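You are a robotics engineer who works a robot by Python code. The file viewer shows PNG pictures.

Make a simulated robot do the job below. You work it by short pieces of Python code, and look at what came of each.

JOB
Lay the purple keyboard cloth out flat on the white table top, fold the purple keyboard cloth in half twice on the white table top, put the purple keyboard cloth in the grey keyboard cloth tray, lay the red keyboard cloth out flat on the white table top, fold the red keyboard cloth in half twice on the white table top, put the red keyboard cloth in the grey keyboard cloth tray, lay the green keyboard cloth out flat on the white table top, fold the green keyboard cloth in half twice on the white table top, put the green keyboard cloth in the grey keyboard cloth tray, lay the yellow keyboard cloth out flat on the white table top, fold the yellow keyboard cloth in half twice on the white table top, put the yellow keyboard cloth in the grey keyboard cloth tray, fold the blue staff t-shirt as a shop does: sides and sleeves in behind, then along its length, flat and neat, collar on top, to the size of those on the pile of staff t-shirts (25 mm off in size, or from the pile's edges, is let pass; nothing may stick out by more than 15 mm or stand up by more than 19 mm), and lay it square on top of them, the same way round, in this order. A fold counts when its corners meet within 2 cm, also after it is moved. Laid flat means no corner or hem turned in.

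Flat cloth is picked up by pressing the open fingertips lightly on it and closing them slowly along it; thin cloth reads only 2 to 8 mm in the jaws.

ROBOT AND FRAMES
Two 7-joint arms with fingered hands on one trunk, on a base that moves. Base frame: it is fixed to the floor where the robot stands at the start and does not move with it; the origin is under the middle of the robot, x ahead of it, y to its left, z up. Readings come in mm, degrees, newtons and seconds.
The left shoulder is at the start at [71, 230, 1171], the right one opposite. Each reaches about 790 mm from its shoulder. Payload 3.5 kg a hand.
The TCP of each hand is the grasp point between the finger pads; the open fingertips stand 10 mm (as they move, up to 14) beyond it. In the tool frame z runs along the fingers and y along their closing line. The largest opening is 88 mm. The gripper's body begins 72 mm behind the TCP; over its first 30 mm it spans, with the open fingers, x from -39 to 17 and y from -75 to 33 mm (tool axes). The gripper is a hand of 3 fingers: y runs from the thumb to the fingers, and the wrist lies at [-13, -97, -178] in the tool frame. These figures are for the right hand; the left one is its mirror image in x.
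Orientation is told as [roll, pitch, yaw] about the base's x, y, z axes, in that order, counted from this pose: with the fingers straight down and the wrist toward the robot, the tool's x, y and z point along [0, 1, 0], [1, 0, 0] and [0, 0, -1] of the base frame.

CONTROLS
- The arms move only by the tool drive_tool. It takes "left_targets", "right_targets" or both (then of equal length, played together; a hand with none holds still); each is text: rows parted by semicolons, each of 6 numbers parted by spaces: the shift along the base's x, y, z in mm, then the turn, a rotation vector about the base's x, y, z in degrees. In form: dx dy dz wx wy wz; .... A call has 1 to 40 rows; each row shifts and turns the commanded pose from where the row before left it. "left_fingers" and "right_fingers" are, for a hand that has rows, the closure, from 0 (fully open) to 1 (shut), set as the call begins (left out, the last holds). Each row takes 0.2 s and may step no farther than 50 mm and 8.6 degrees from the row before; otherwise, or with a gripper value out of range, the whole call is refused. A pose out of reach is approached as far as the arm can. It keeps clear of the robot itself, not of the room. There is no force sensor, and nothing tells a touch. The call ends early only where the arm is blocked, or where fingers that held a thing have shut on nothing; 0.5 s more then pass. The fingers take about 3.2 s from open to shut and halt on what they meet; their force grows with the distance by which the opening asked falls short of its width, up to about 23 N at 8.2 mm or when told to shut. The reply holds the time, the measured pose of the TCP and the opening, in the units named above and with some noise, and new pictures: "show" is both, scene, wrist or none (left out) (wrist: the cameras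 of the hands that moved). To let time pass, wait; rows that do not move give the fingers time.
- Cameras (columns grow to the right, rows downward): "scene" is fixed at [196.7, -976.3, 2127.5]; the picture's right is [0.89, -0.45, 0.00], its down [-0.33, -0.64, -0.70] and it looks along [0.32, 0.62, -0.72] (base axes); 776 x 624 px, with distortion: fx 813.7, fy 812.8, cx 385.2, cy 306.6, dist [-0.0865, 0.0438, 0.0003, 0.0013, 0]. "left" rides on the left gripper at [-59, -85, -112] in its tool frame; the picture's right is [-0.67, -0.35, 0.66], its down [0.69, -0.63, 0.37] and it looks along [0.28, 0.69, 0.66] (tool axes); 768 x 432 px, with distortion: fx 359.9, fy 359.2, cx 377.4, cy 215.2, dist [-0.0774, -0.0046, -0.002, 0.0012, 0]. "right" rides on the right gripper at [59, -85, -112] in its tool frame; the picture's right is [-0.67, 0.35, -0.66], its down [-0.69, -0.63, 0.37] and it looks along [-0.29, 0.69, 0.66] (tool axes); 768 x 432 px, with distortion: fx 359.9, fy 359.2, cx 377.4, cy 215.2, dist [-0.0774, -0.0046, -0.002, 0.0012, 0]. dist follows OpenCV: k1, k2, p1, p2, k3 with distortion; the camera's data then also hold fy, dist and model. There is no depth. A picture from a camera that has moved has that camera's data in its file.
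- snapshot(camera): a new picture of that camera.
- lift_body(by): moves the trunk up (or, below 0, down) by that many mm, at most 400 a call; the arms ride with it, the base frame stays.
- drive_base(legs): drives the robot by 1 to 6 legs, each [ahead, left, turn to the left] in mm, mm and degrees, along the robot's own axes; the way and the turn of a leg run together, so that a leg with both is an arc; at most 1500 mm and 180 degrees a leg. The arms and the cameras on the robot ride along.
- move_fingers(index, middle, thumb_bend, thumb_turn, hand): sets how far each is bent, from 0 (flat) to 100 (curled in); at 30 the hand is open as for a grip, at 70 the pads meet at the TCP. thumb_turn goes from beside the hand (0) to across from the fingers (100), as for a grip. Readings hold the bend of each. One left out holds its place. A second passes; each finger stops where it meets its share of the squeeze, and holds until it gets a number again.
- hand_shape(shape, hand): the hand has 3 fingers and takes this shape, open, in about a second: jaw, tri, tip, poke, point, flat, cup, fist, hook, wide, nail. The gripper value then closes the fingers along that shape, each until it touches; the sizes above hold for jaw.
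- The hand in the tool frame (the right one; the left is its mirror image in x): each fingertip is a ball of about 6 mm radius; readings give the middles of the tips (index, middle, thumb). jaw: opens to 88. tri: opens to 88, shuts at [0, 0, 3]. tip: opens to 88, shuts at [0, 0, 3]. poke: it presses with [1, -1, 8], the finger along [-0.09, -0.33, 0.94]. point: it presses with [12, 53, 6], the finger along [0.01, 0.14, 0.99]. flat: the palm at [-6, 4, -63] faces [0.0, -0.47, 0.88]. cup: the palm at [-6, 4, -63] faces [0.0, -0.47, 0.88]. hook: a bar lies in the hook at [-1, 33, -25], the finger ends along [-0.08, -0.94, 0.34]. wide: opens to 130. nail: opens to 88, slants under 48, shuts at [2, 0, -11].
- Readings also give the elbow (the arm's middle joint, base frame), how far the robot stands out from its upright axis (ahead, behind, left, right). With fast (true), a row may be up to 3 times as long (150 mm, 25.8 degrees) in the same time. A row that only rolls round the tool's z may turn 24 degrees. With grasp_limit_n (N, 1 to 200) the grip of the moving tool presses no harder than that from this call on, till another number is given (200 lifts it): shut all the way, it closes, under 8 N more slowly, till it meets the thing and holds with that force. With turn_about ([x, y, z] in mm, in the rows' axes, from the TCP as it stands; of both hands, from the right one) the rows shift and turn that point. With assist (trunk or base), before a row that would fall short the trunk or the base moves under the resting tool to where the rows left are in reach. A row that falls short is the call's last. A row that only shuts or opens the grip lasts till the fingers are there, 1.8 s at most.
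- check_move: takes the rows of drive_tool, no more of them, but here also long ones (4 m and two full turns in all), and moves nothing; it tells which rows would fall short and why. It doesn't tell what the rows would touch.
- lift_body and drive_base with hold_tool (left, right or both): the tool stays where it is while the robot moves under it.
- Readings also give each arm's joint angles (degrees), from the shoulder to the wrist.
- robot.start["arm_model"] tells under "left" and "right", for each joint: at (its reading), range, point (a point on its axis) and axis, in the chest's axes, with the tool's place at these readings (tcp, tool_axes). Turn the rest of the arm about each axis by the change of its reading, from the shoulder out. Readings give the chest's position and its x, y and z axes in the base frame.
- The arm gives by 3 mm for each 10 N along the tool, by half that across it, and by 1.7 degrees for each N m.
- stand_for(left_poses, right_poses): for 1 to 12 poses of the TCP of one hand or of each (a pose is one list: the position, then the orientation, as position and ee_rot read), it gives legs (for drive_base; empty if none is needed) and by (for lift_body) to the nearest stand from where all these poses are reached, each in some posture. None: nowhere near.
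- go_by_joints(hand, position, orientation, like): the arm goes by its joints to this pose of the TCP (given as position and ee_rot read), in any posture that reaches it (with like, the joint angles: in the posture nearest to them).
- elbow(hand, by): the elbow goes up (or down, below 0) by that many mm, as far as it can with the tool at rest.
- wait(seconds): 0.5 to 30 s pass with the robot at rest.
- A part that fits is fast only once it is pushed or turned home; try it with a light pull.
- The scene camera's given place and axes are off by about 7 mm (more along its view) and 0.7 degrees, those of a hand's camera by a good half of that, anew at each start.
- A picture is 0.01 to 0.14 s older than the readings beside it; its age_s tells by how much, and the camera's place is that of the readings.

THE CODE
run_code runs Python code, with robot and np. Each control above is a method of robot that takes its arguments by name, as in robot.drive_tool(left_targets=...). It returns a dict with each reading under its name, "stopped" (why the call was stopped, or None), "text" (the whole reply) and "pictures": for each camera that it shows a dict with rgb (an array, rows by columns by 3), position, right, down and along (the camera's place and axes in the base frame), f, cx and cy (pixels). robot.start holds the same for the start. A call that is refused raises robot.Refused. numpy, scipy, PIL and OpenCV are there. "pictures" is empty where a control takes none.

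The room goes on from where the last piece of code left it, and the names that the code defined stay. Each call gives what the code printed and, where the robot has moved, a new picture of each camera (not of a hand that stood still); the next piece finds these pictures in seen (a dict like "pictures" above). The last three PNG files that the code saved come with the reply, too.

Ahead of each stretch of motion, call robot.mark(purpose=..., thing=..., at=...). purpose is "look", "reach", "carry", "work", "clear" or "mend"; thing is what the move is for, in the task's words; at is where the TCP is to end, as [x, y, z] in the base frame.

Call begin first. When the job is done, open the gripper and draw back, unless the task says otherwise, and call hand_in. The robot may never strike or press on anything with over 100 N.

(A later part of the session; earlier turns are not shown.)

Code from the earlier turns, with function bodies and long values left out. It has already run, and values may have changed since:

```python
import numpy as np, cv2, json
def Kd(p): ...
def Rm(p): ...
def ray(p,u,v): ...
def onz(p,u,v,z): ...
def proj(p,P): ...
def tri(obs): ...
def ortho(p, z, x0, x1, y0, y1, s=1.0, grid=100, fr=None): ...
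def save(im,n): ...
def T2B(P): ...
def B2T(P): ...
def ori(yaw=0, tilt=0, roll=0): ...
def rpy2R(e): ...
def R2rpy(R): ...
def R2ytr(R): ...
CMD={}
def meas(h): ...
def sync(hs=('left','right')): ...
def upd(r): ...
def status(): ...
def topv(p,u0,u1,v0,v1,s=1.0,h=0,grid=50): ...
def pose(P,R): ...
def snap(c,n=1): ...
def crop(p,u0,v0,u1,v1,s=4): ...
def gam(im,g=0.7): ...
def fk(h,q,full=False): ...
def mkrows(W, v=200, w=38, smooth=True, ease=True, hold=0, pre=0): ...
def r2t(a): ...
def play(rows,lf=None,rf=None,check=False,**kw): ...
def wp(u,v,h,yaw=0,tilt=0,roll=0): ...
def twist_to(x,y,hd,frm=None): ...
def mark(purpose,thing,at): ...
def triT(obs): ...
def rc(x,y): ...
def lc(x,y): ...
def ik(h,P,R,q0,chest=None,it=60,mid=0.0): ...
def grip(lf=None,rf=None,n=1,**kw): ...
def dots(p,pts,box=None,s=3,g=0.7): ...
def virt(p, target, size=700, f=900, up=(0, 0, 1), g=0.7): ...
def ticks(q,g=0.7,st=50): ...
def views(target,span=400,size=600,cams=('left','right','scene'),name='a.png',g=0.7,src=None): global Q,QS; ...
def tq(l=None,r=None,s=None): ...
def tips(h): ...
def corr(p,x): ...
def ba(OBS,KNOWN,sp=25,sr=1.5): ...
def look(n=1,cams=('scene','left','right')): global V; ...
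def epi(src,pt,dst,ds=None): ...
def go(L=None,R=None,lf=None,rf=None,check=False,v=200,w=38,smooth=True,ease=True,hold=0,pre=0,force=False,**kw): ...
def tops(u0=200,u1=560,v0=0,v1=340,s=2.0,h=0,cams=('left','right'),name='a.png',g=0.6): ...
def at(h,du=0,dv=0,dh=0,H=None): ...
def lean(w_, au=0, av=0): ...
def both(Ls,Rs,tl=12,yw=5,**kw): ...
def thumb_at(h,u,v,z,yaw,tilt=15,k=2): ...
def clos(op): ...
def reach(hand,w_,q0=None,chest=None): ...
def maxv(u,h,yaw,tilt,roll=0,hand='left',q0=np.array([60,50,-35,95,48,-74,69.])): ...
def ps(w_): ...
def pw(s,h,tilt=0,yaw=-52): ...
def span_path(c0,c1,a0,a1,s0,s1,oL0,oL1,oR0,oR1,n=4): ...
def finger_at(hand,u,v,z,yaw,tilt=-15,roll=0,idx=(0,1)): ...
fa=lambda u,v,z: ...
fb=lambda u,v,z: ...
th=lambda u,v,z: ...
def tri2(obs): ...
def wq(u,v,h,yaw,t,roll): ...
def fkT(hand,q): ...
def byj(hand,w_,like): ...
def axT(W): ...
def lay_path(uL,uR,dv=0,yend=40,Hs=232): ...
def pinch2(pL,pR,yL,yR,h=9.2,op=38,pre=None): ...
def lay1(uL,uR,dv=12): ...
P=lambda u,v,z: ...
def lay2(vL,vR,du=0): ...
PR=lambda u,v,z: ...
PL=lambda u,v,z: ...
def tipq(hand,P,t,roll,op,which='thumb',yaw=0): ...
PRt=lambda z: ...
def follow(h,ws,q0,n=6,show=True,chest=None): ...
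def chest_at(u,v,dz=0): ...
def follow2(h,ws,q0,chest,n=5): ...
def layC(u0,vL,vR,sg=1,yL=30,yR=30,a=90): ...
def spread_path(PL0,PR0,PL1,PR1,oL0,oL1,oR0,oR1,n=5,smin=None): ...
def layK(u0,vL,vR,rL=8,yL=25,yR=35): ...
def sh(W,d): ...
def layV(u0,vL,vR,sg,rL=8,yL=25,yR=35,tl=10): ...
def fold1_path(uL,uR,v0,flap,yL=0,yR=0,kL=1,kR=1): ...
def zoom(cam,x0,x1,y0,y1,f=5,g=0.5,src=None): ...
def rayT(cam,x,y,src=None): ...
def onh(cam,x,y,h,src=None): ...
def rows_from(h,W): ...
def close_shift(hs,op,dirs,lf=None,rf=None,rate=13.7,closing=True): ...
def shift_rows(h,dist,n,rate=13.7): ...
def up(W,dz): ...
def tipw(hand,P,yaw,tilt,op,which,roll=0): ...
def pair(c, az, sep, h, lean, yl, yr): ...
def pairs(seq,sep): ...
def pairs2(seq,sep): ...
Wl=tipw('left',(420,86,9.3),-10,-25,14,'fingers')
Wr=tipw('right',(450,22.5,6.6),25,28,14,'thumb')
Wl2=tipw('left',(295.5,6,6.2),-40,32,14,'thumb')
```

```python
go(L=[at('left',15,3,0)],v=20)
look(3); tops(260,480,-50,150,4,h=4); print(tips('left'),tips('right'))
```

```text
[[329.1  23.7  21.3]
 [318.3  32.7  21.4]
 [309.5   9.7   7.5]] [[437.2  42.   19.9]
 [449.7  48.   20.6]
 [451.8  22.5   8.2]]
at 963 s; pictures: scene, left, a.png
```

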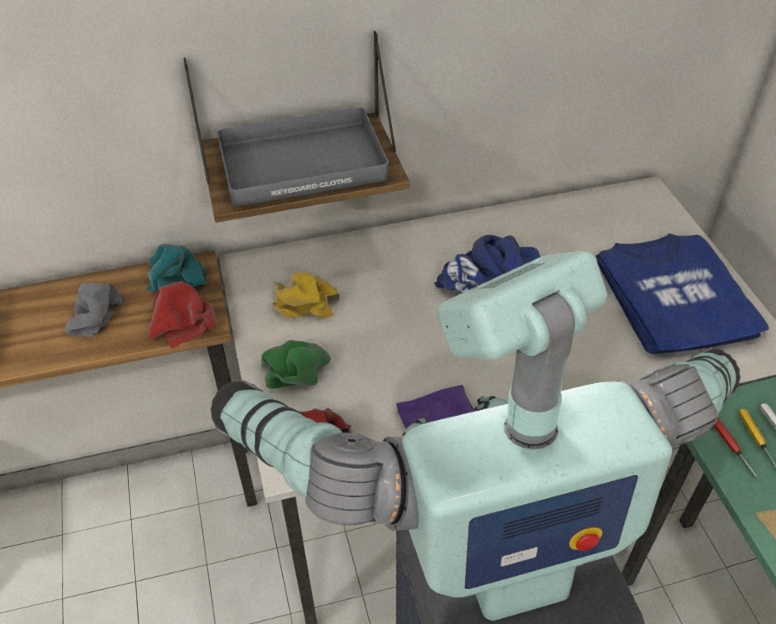

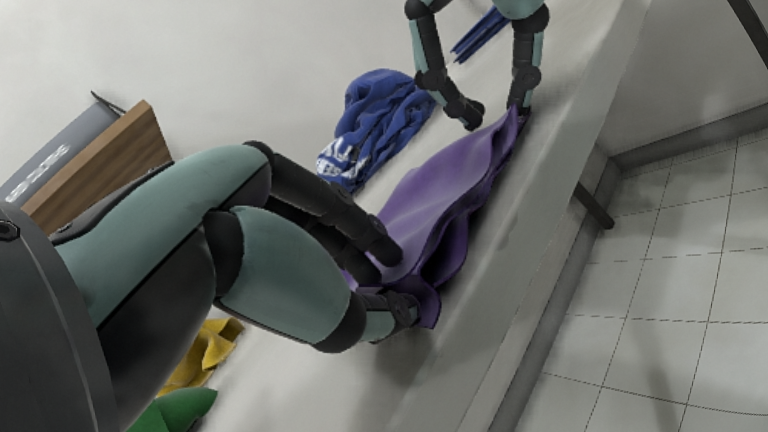

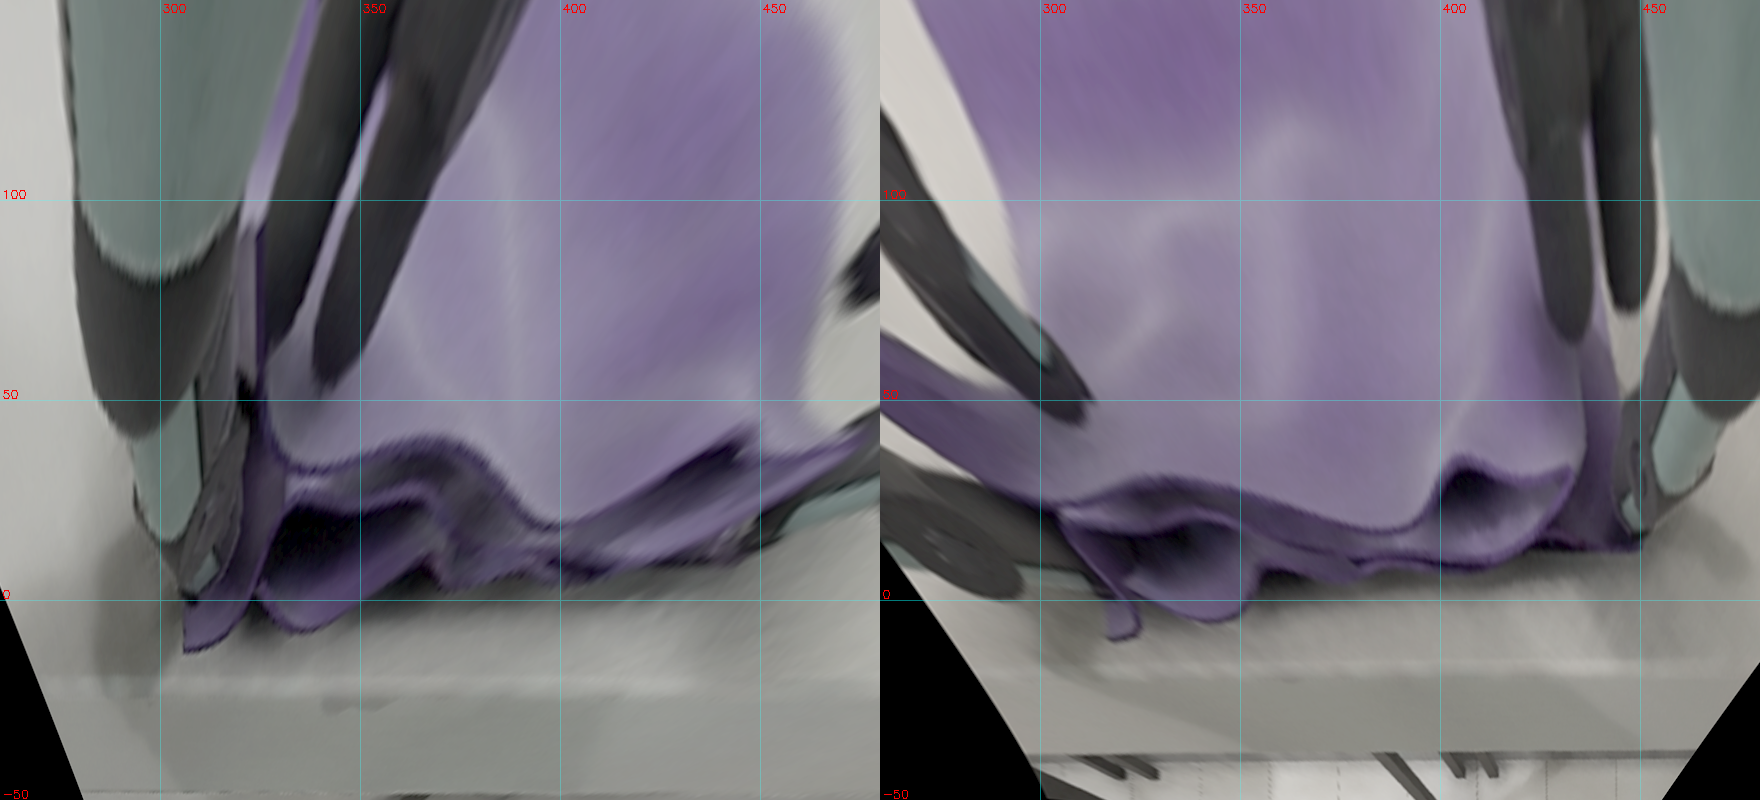

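```python
go(L=[at('left',-17,-3,0)],v=30)
Wp=wp(357,105,11.3,-86,1.2)
Wt=tipw('right',(452,20,10.8),88,35,24,'thumb')
go(L=[at('left',0,0,16),wp(320,55,60,-65,15),up(Wp,30),up(Wp,10),Wp],R=[at('right',0,0,0),at('right',3,0,12),tipw('right',(460,20,24),60,32,20,'thumb'),tipw('right',(460,20,17),85,35,24,'thumb'),Wt],lf=clos(70),rf=clos(24),v=110,w=42)
print(tips('left'),tips('right')); status()
look(3); views((432,16,13),90,cams=('left','right'))
```

```text
[[395.3 103.3  10. ]
 [395.4 117.7  11.2]
 [317.7 102.9   9.5]] [[421.3  17.4  29.3]
 [423.2  30.8  31. ]
 [452.4  20.6   9.4]]
left T [357.3 106.1  13.8] ytr [-85.9   0.8   0. ] open 71.3 err [0.3 1.1 2.5] elbow [ 74.7  28.9 400. ] q [  90.   28. -119.   85.  -41.   10.  119.]
right T [439.1  21.6  22.7] ytr [88.2 35.2 -0.1] open 23.4 err [ 1.2  1.1 -0.1] elbow [ 792.9 -176.6  222. ] q [ 24.  50. -51.  97. -62.  48.  70.]
t 968.7 base [ 345.5 -329.6] 0.1 chest [ 346.5 -328.   415.9] bow 5.3 [-271.0, 184.0] stopped None
at 969 s; pictures: scene, right, left, a.png
```

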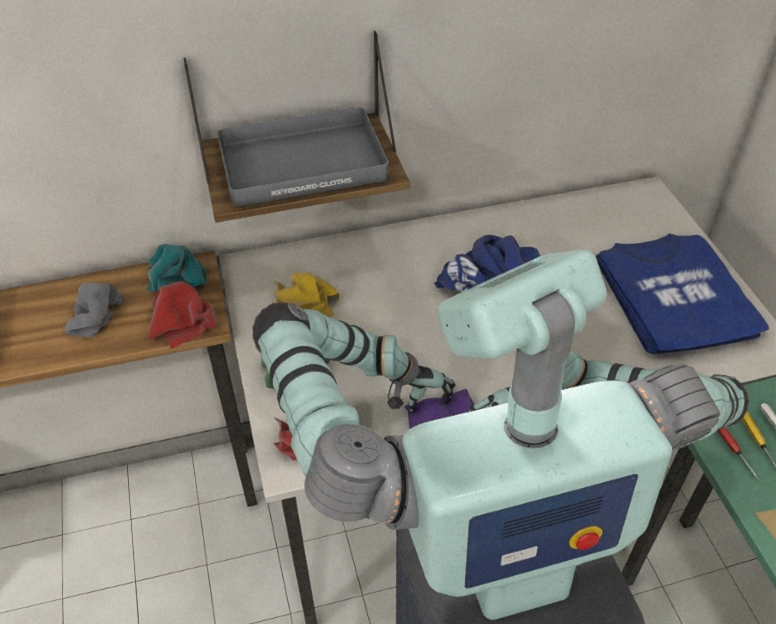

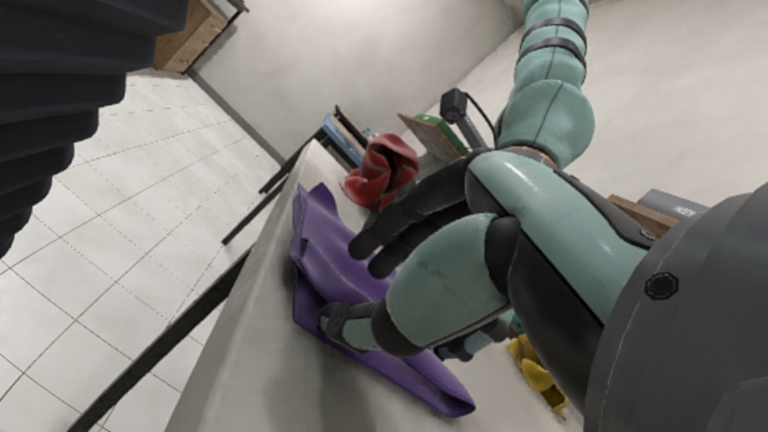

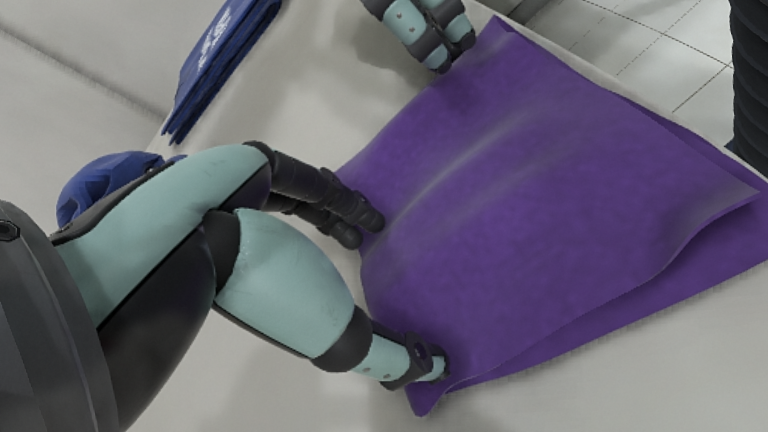

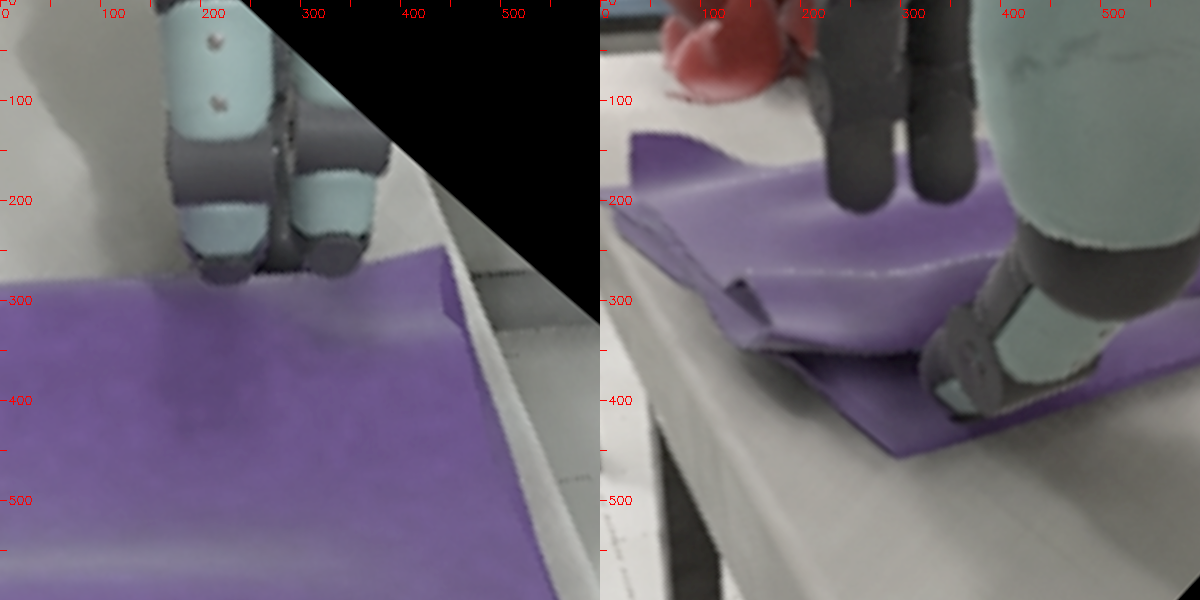

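```python
tops(260,480,-50,150,4,h=6)
print(tq(l=(443,247),r=(148,343)))
save(zoom('left',560,768,80,400,4),'b.png')
```

```text
(array([441.9,  -9.1,  13.8]), [0.9, 0.9])
at 969 s; pictures: a.png, b.png
```

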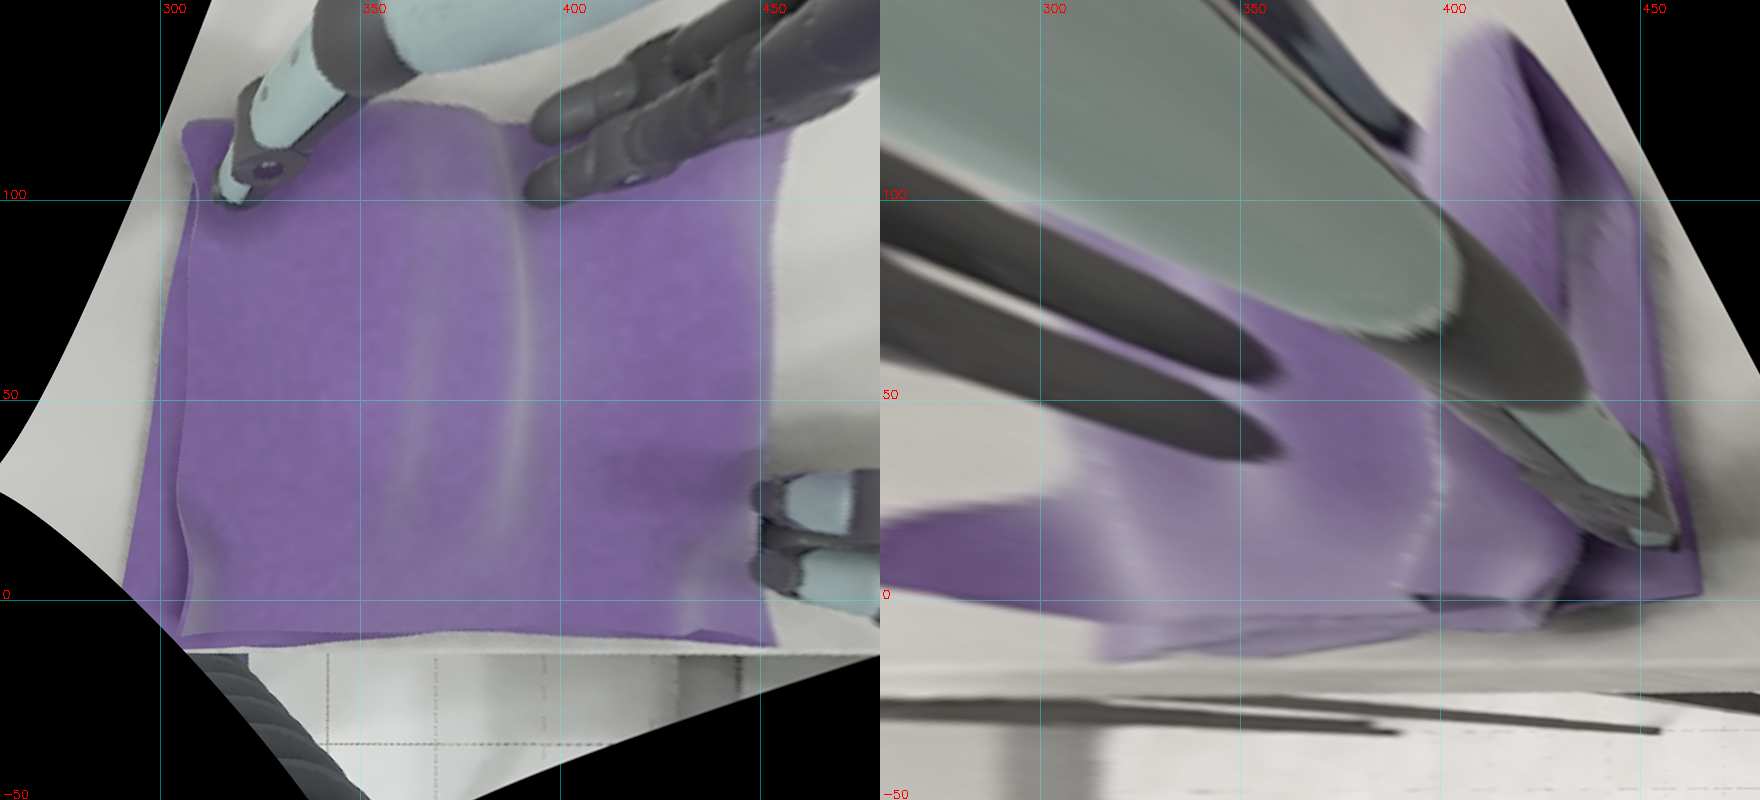

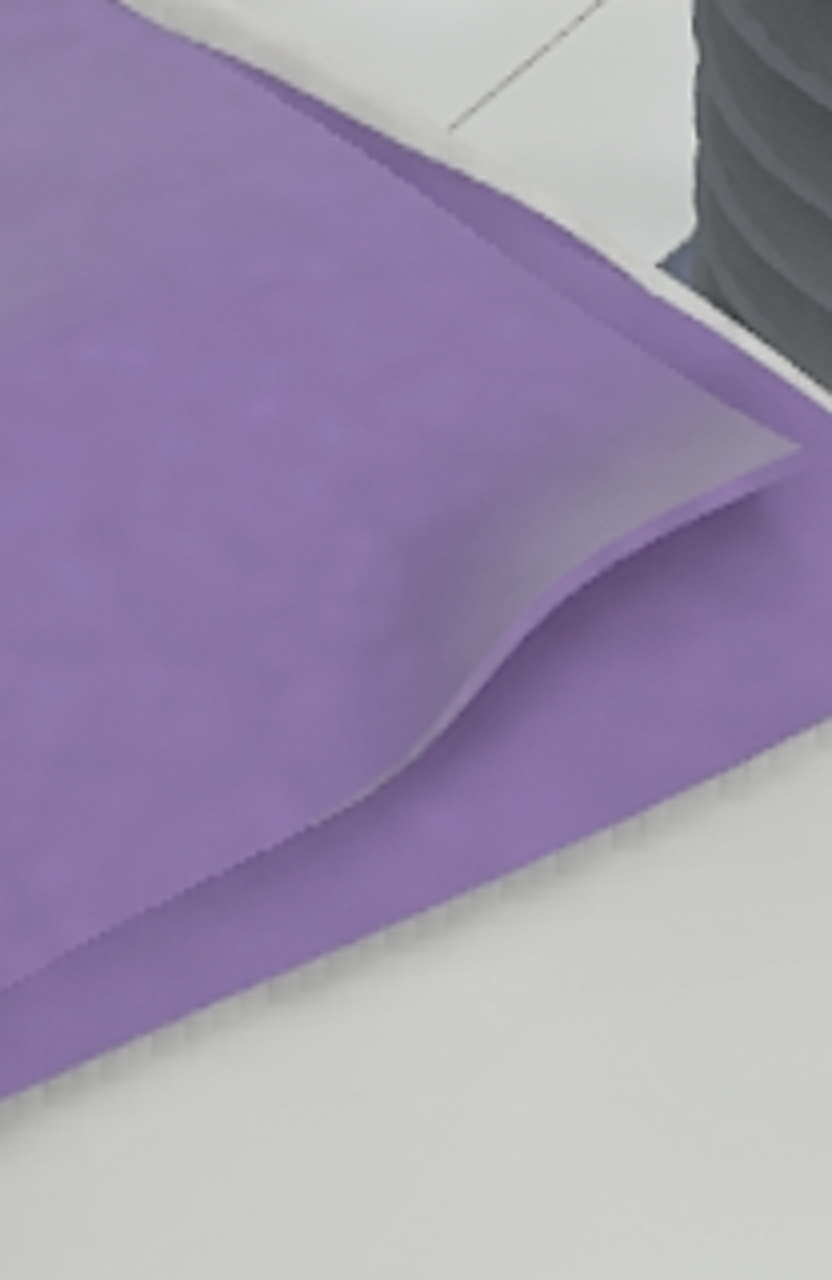

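```python
go(R=[tipw('right',(449,12,11),88,35,24,'thumb'),tipw('right',(435,10,11),88,35,24,'thumb')],v=35)
look(1); views((432,8,15),80,cams=('left','right'),name='b.png')
play({'right':shift_rows('right',-12,7)},None,1.0)
look(2); views((432,8,15),80,cams=('left','right')); print(tips('right'))
```

```text
[[430.    4.6  13.9]
 [429.4  20.3  13.8]
 [435.3  11.8  10. ]]
at 973 s; pictures: scene, right, b.png, a.png
```

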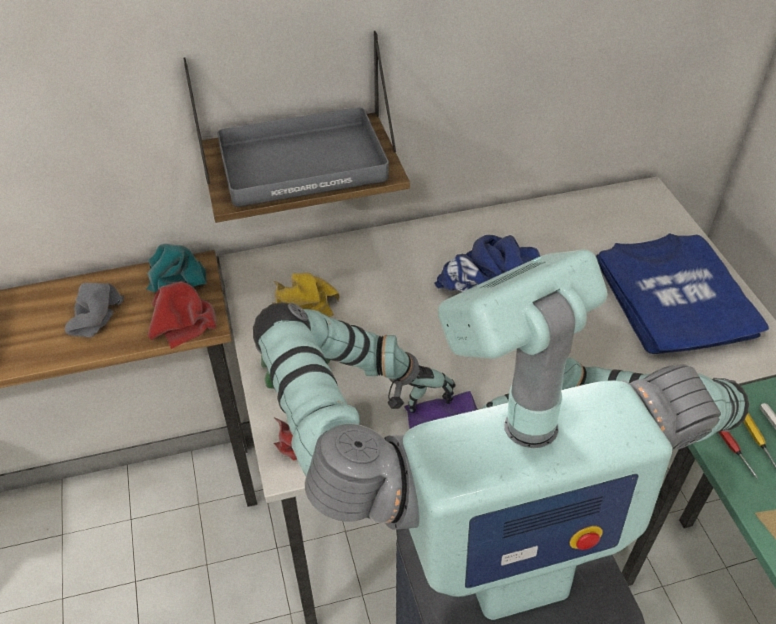

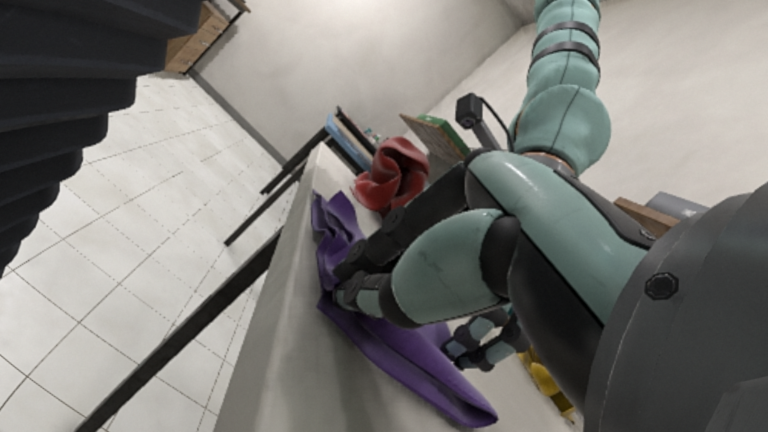

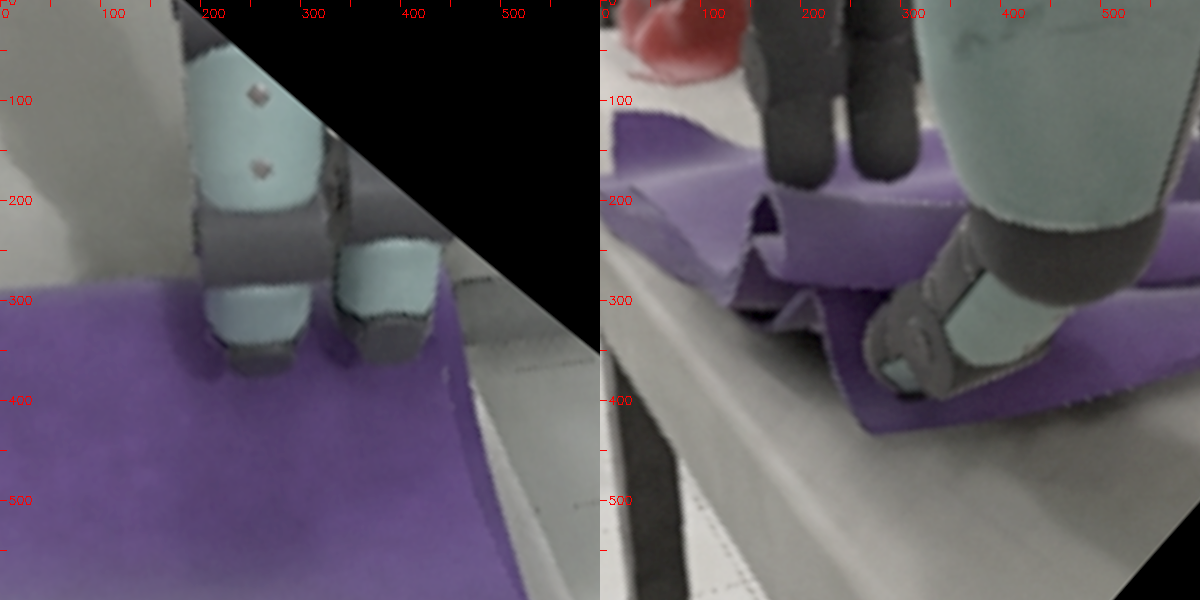

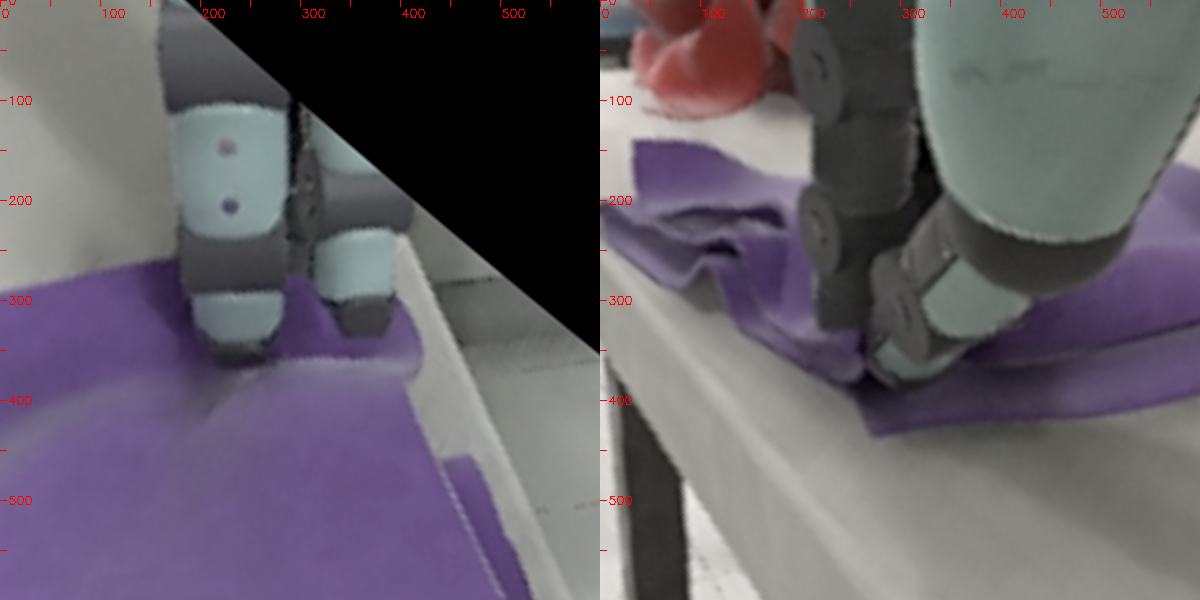

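```python
go(R=[at('right',5,0,12),at('right',24,1,14)],v=35)
look(3); tops(260,500,-50,150,3.6,h=6); views((440,8,15),110,cams=('left','right'),name='b.png'); print(tips('right'))
```

```text
[[455.4   7.3  27.4]
 [450.6  23.   27.4]
 [458.2  14.1  24.7]]
at 974 s; pictures: scene, right, a.png, b.png
```

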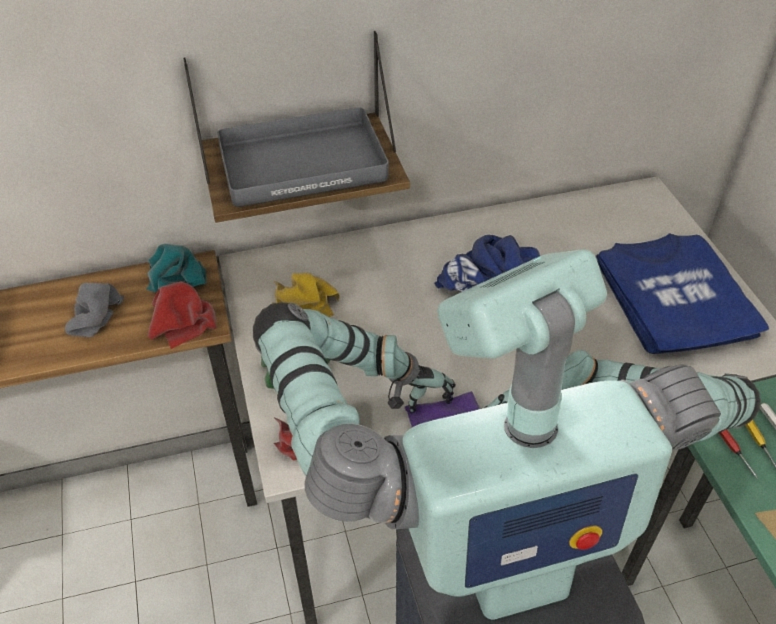

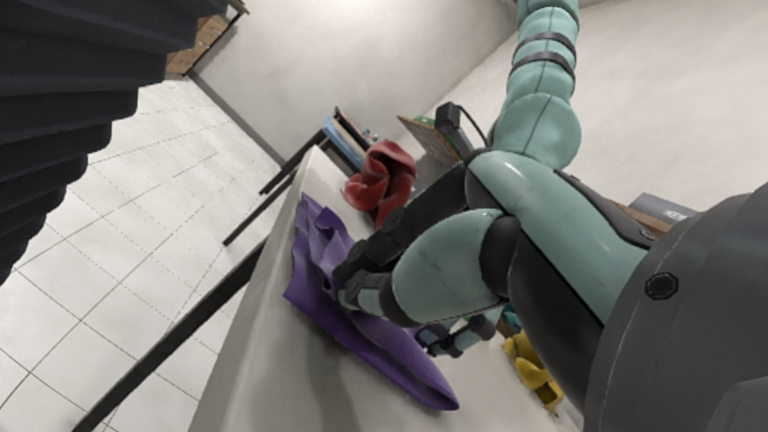

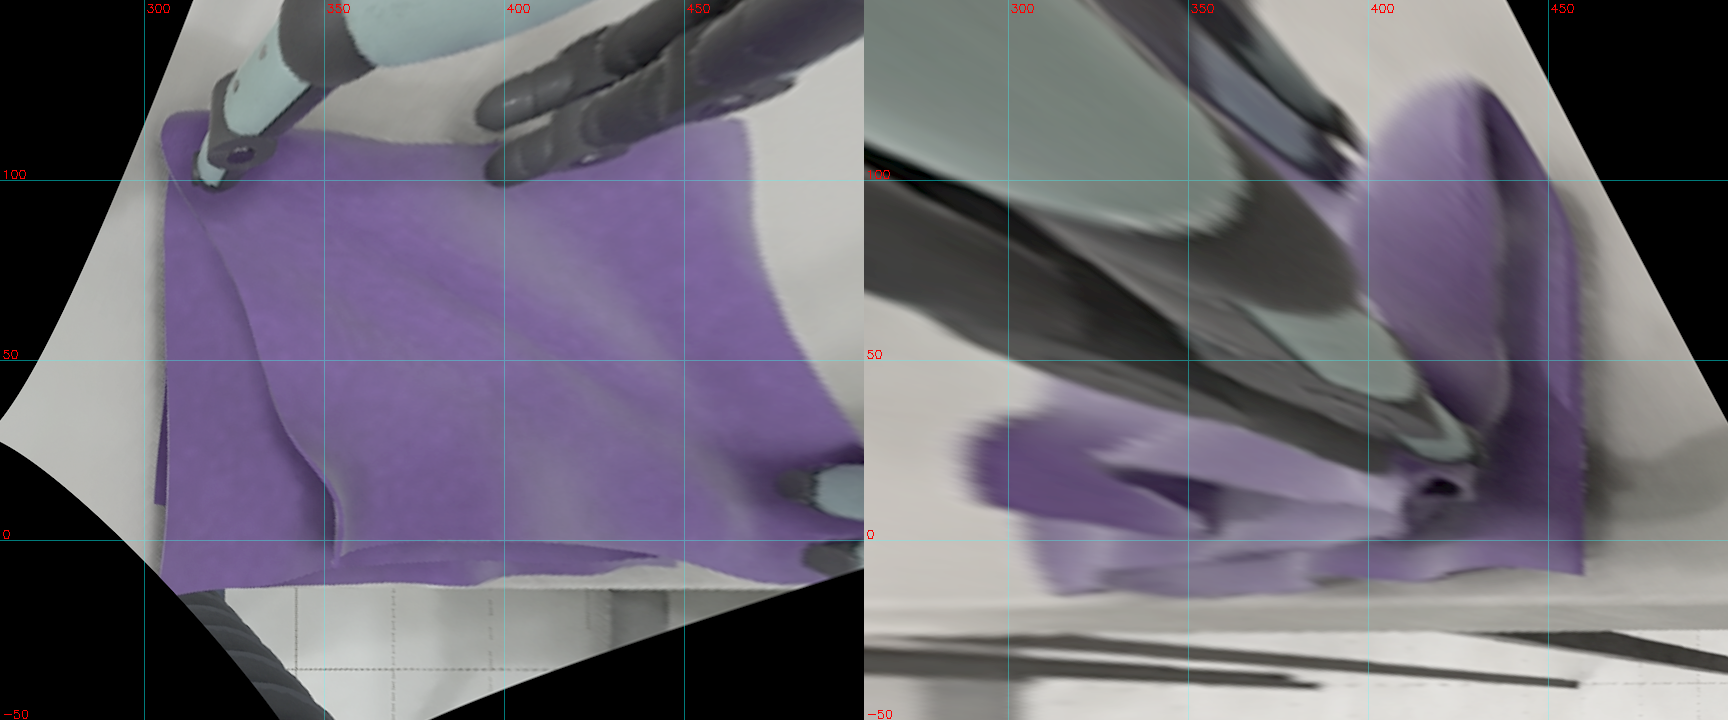

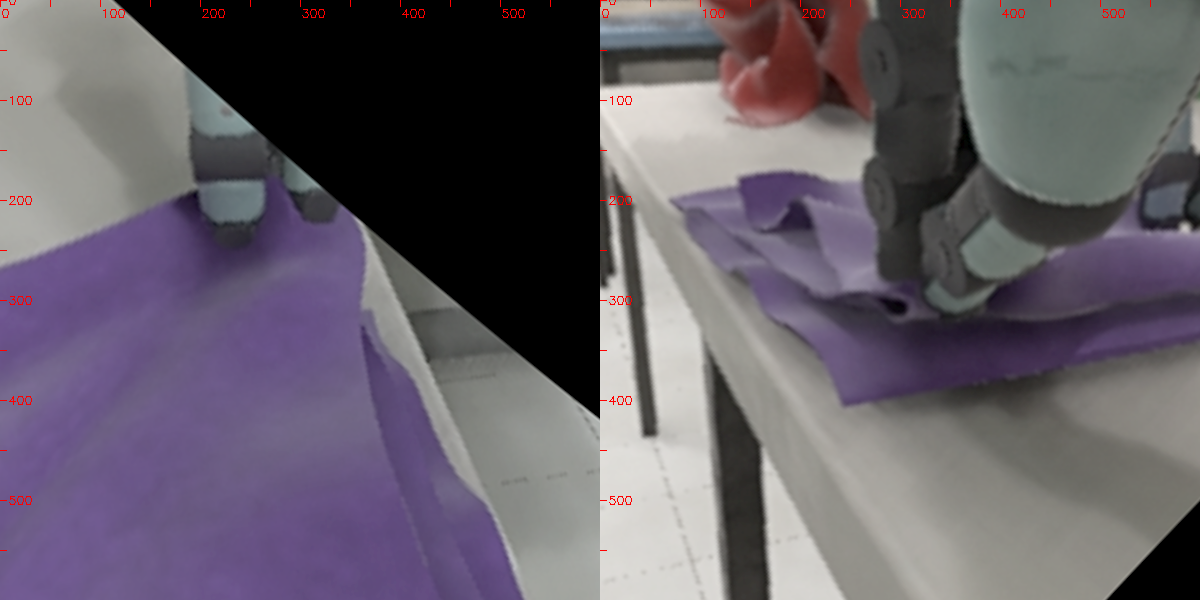

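```python
mark('mend','purple keyboard cloth',(352,4,40))
play({'right':shift_rows('right',11,5)},None,clos(26))
go(L=[up(Wp,18),wp(300,100,70,-75,0),wp(245,70,95,-60,0)],R=[at('right',16,0,10),wp(440,5,62,90,12,-15),wp(362,-12,42,90,0,-32)],lf=clos(34),v=120,w=42)
look(3); views((350,2,12),90,cams=('left','right')); status()
```

```text
!! stopped in row 4 (left hand): the held thing left the tool; the commanded pose is now the measured one ["left joints allow a turn about the tool's z of: [290.0, -100.0]", "right joints allow a turn about the tool's z of: [150.0, -170.0]", 'stopped in row 4 (left hand): the held thing left the tool; the commanded pose is now the measured one']
Traceback (most recent call last):
  File "code337", line 3, in <module>
    go(L=[up(Wp,18),wp(300,100,70,-75,0),wp(245,70,95,-60,0)],R=[at('right',16,0,10),wp(440,5,62,90,12,-15),wp(362,-12,42,90,0,-32)],lf=clos(34),v=120,w=42)
    ~~^^^^^^^^^^^^^^^^^^^^^^^^^^^^^^^^^^^^^^^^^^^^^^^^^^^^^^^^^^^^^^^^^^^^^^^^^^^^^^^^^^^^^^^^^^^^^^^^^^^^^^^^^^^^^^^^^^^^^^^^^^^^^^^^^^^^^^^^^^^^^^^^^^^^^^
  File "code37", line 12, in go
    return play(rows,lf,rf,False,**kw)
  File "code7", line 48, in play
    print('!!',r['stopped'],[l for l in r['text'].split('\n') if not any(l.startswith(k) for k in('left_','right_','chest','time','robot x','stands','trunk'))]); sync(hs); raise RuntimeError('move fell short')
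                                                                                                                                                                            ^^^^^^^^^^^^^^^^^^^^^^^^^^^^^^^^^^^^^
RuntimeError: move fell short
at 978 s; pictures: scene, right, left
```

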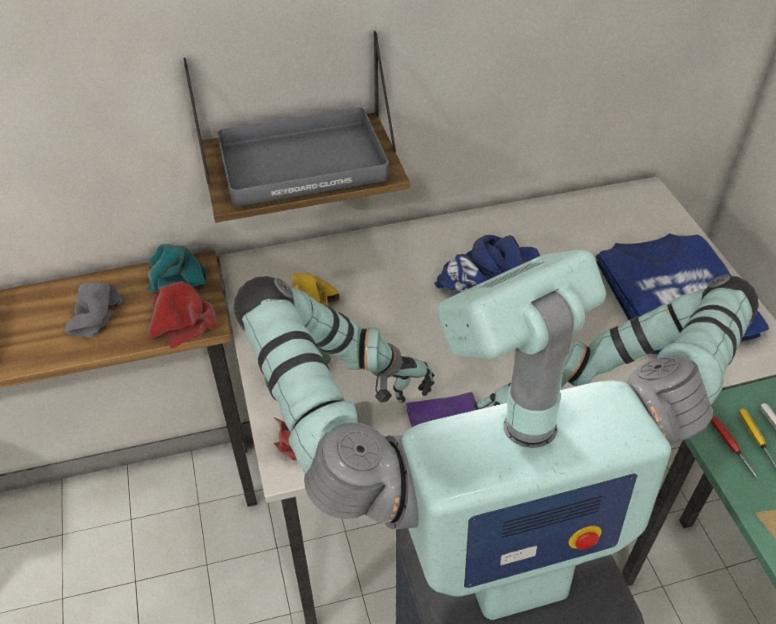

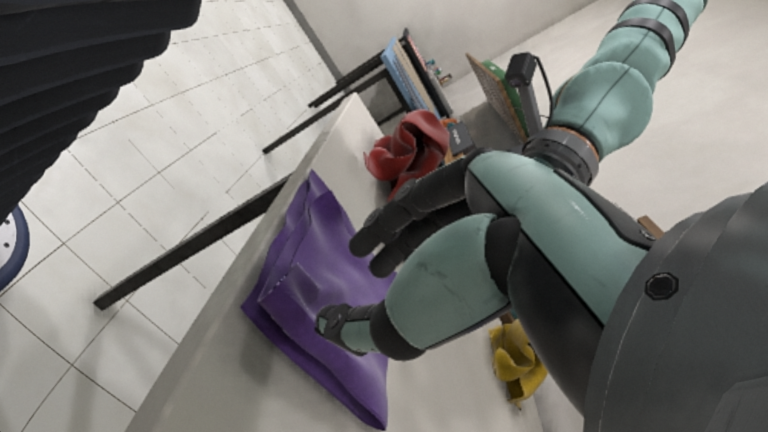

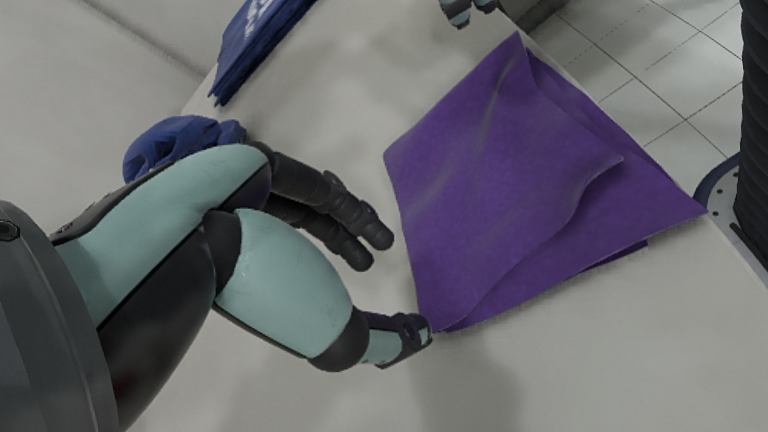

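```python
status(); look(3); views((348,4,12),90,cams=('left','right'))
```

```text
left T [320.3 103.5  61. ] ytr [-78.3   0.3  -0.2] open 33.7 err [0. 0. 0.] elbow [ 53.7  26.5 465. ] q [ 101.   36. -127.   99.  -34.    1.  127.]
right T [450.9   8.7  59.1] ytr [ 90.3  19.1 -10.7] open 26.6 err [0. 0. 0.] elbow [817.  -86.8 370. ] q [  63.   68. -100.  121.   -8.    3.   50.]
t 977.6 base [ 345.5 -329.6] 0.1 chest [ 347.  -326.4  414.2] bow 5.4 [-270.0, 184.0] stopped stopped in row 4 (left hand): the held thing left the tool; the commanded pose is now the measured one
at 978 s; pictures: a.png
```

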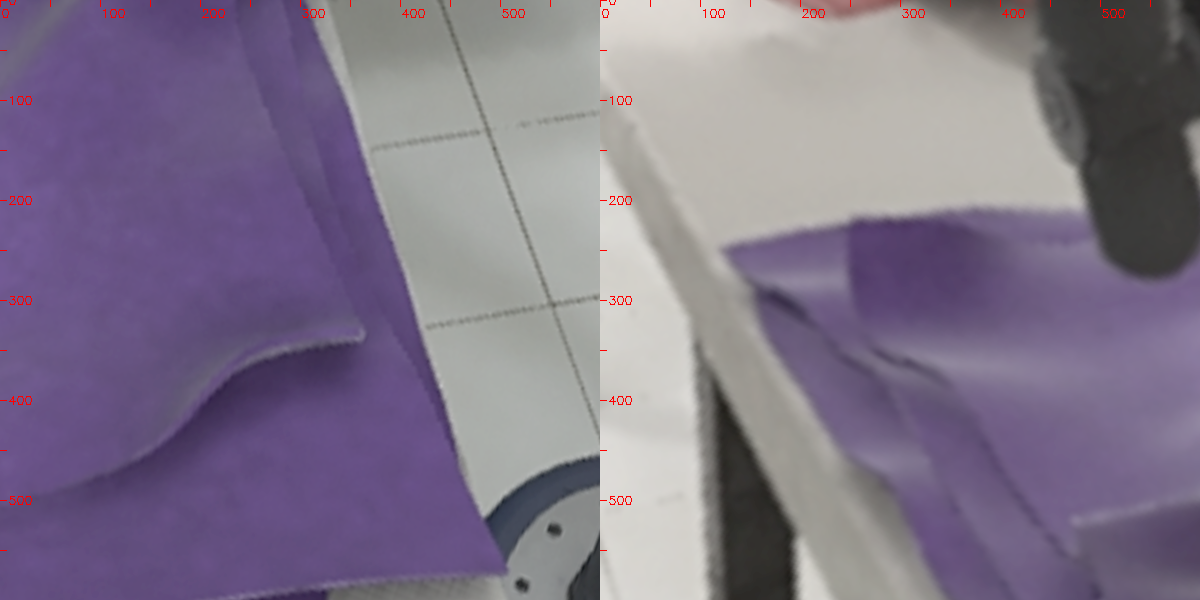

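```python
c_=tq(l=(362,335),r=(250,220))[0]; print(c_)
g_=np.array([c_[0]+6,c_[1]+7,17.5])
mark('reach','purple keyboard cloth',g_)
go(L=[wp(270,90,90,-65,0),wp(215,70,130,-50,0,-20),wp(200,60,150,-40,0,-35)],R=[wp(g_[0]+25,g_[1]-12,58,90,0,-22),wp(g_[0],g_[1]-8,34,90,-6,-28),wp(*g_,90,-6,-28)],rf=clos(30),v=110,w=42)
print(tips('right')); look(1); views(g_,80,cams=('left','right'),name='b.png')
grip(rf=1.0)
go(R=[at('right',14,2,30)],v=70)
look(1); views(B2T(CMD['right'][0]),110,cams=('left','right'))
```

```text
[335.6  -1.1  20.6]
[[320.8   1.3  11.1]
 [320.3  16.   17.6]
 [362.3   6.7  17.1]]
at 984 s; pictures: scene, right, left, b.png, a.png
```

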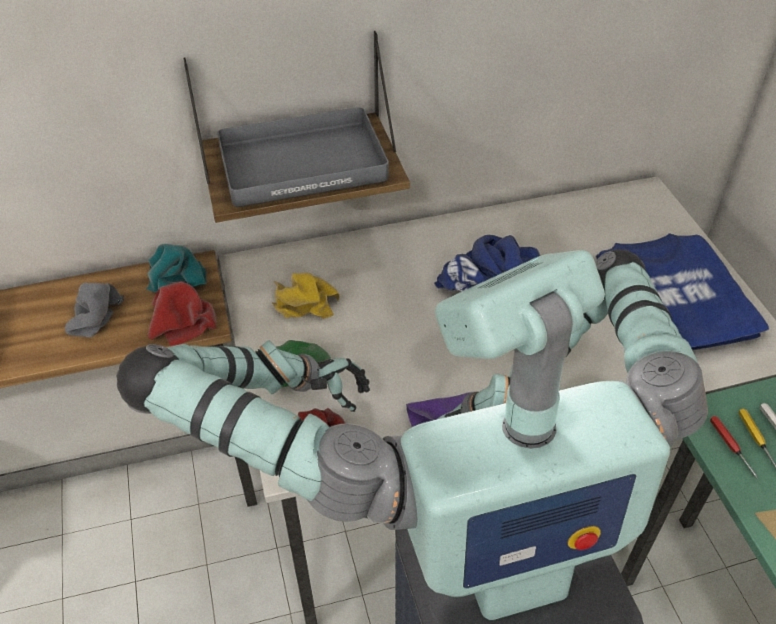

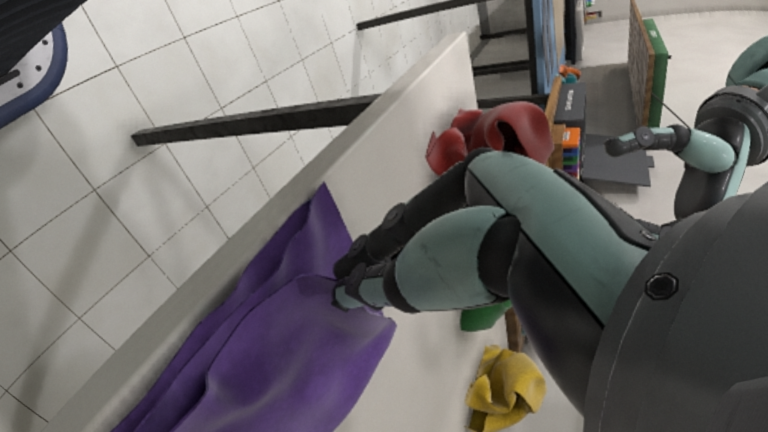

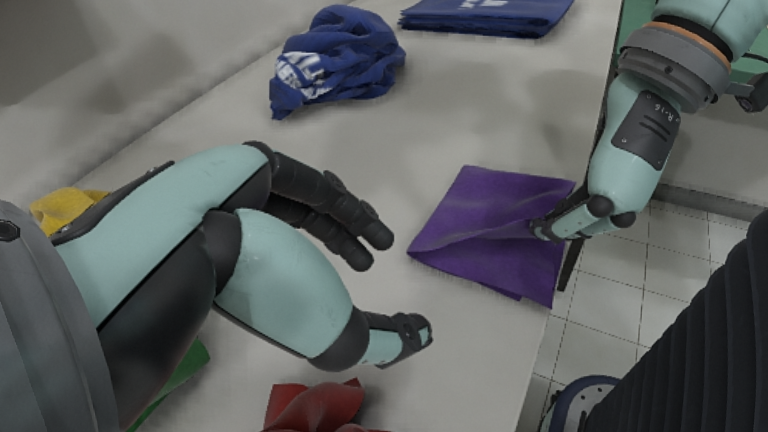

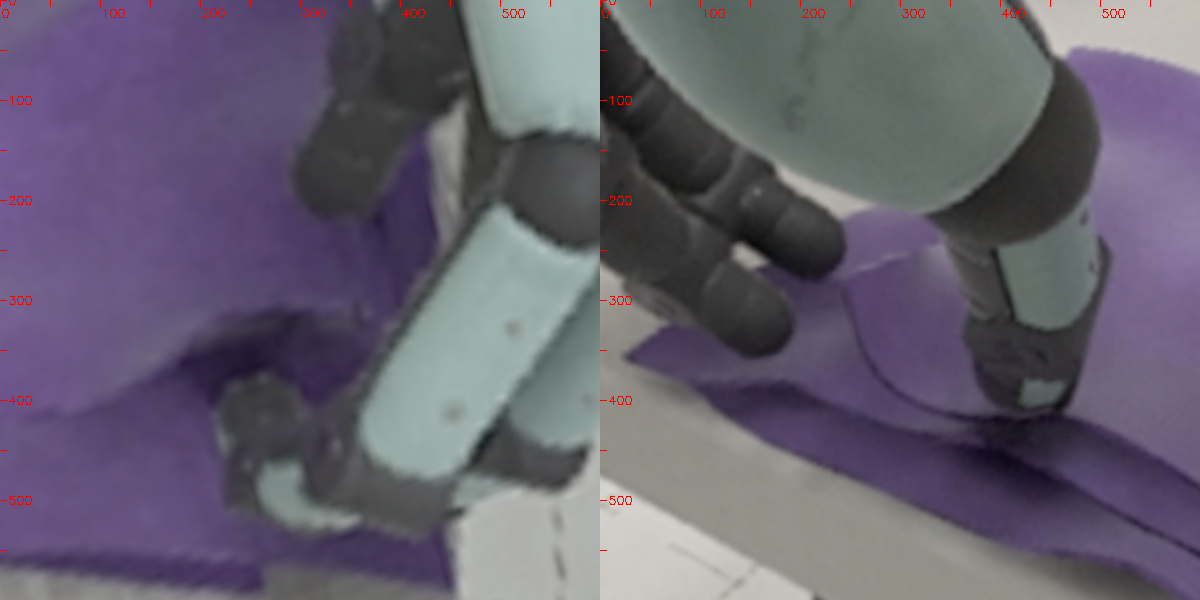

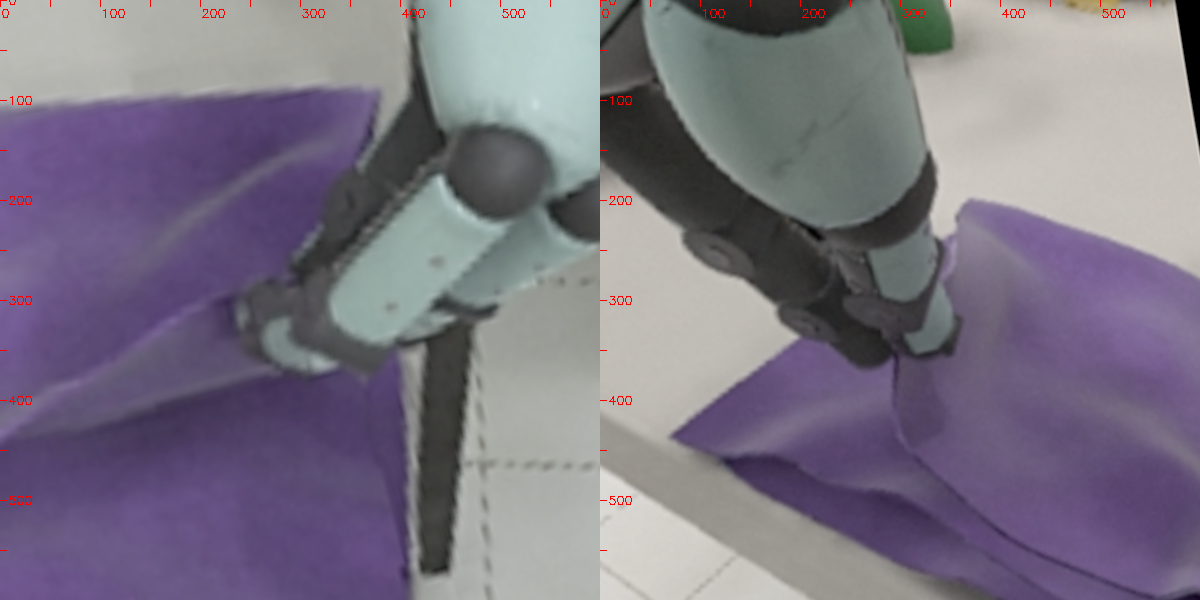

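```python
mark('work','purple keyboard cloth',(410,100,425))
go(R=[wp(395,50,150,90,-4,-15),wp(410,90,300,90,0,0),wp(410,100,425,90,0,8)],L=[wp(200,55,160,-35,0,-45),wp(200,50,165,-30,0,-55),wp(200,45,170,-25,0,-65)],v=170,hold=3)
look(3); status(); views((410,100,230),440)
```

```text
left T [198.8  44.4 169.9] ytr [-25.    0.1 -64.9] open 33.7 err [-1.2 -0.6 -0.1] elbow [-162.2 -138.1  401. ] q [ 57.  80. -86. 115.   4.  28. 118.]
right T [409.8  99.6 425.7] ytr [90.  -0.1  7.9] open 0.0 err [-0.2 -0.4  0.7] elbow [658.3 -99.5 677. ] q [ 148.   51. -136.   94.  -14.   69.   92.]
t 987.6 base [ 345.5 -329.6] 0.1 chest [ 344.6 -327.   414.6] bow 5.4 [-270.0, 184.0] stopped None
at 989 s; pictures: scene, right, left, a.png
```

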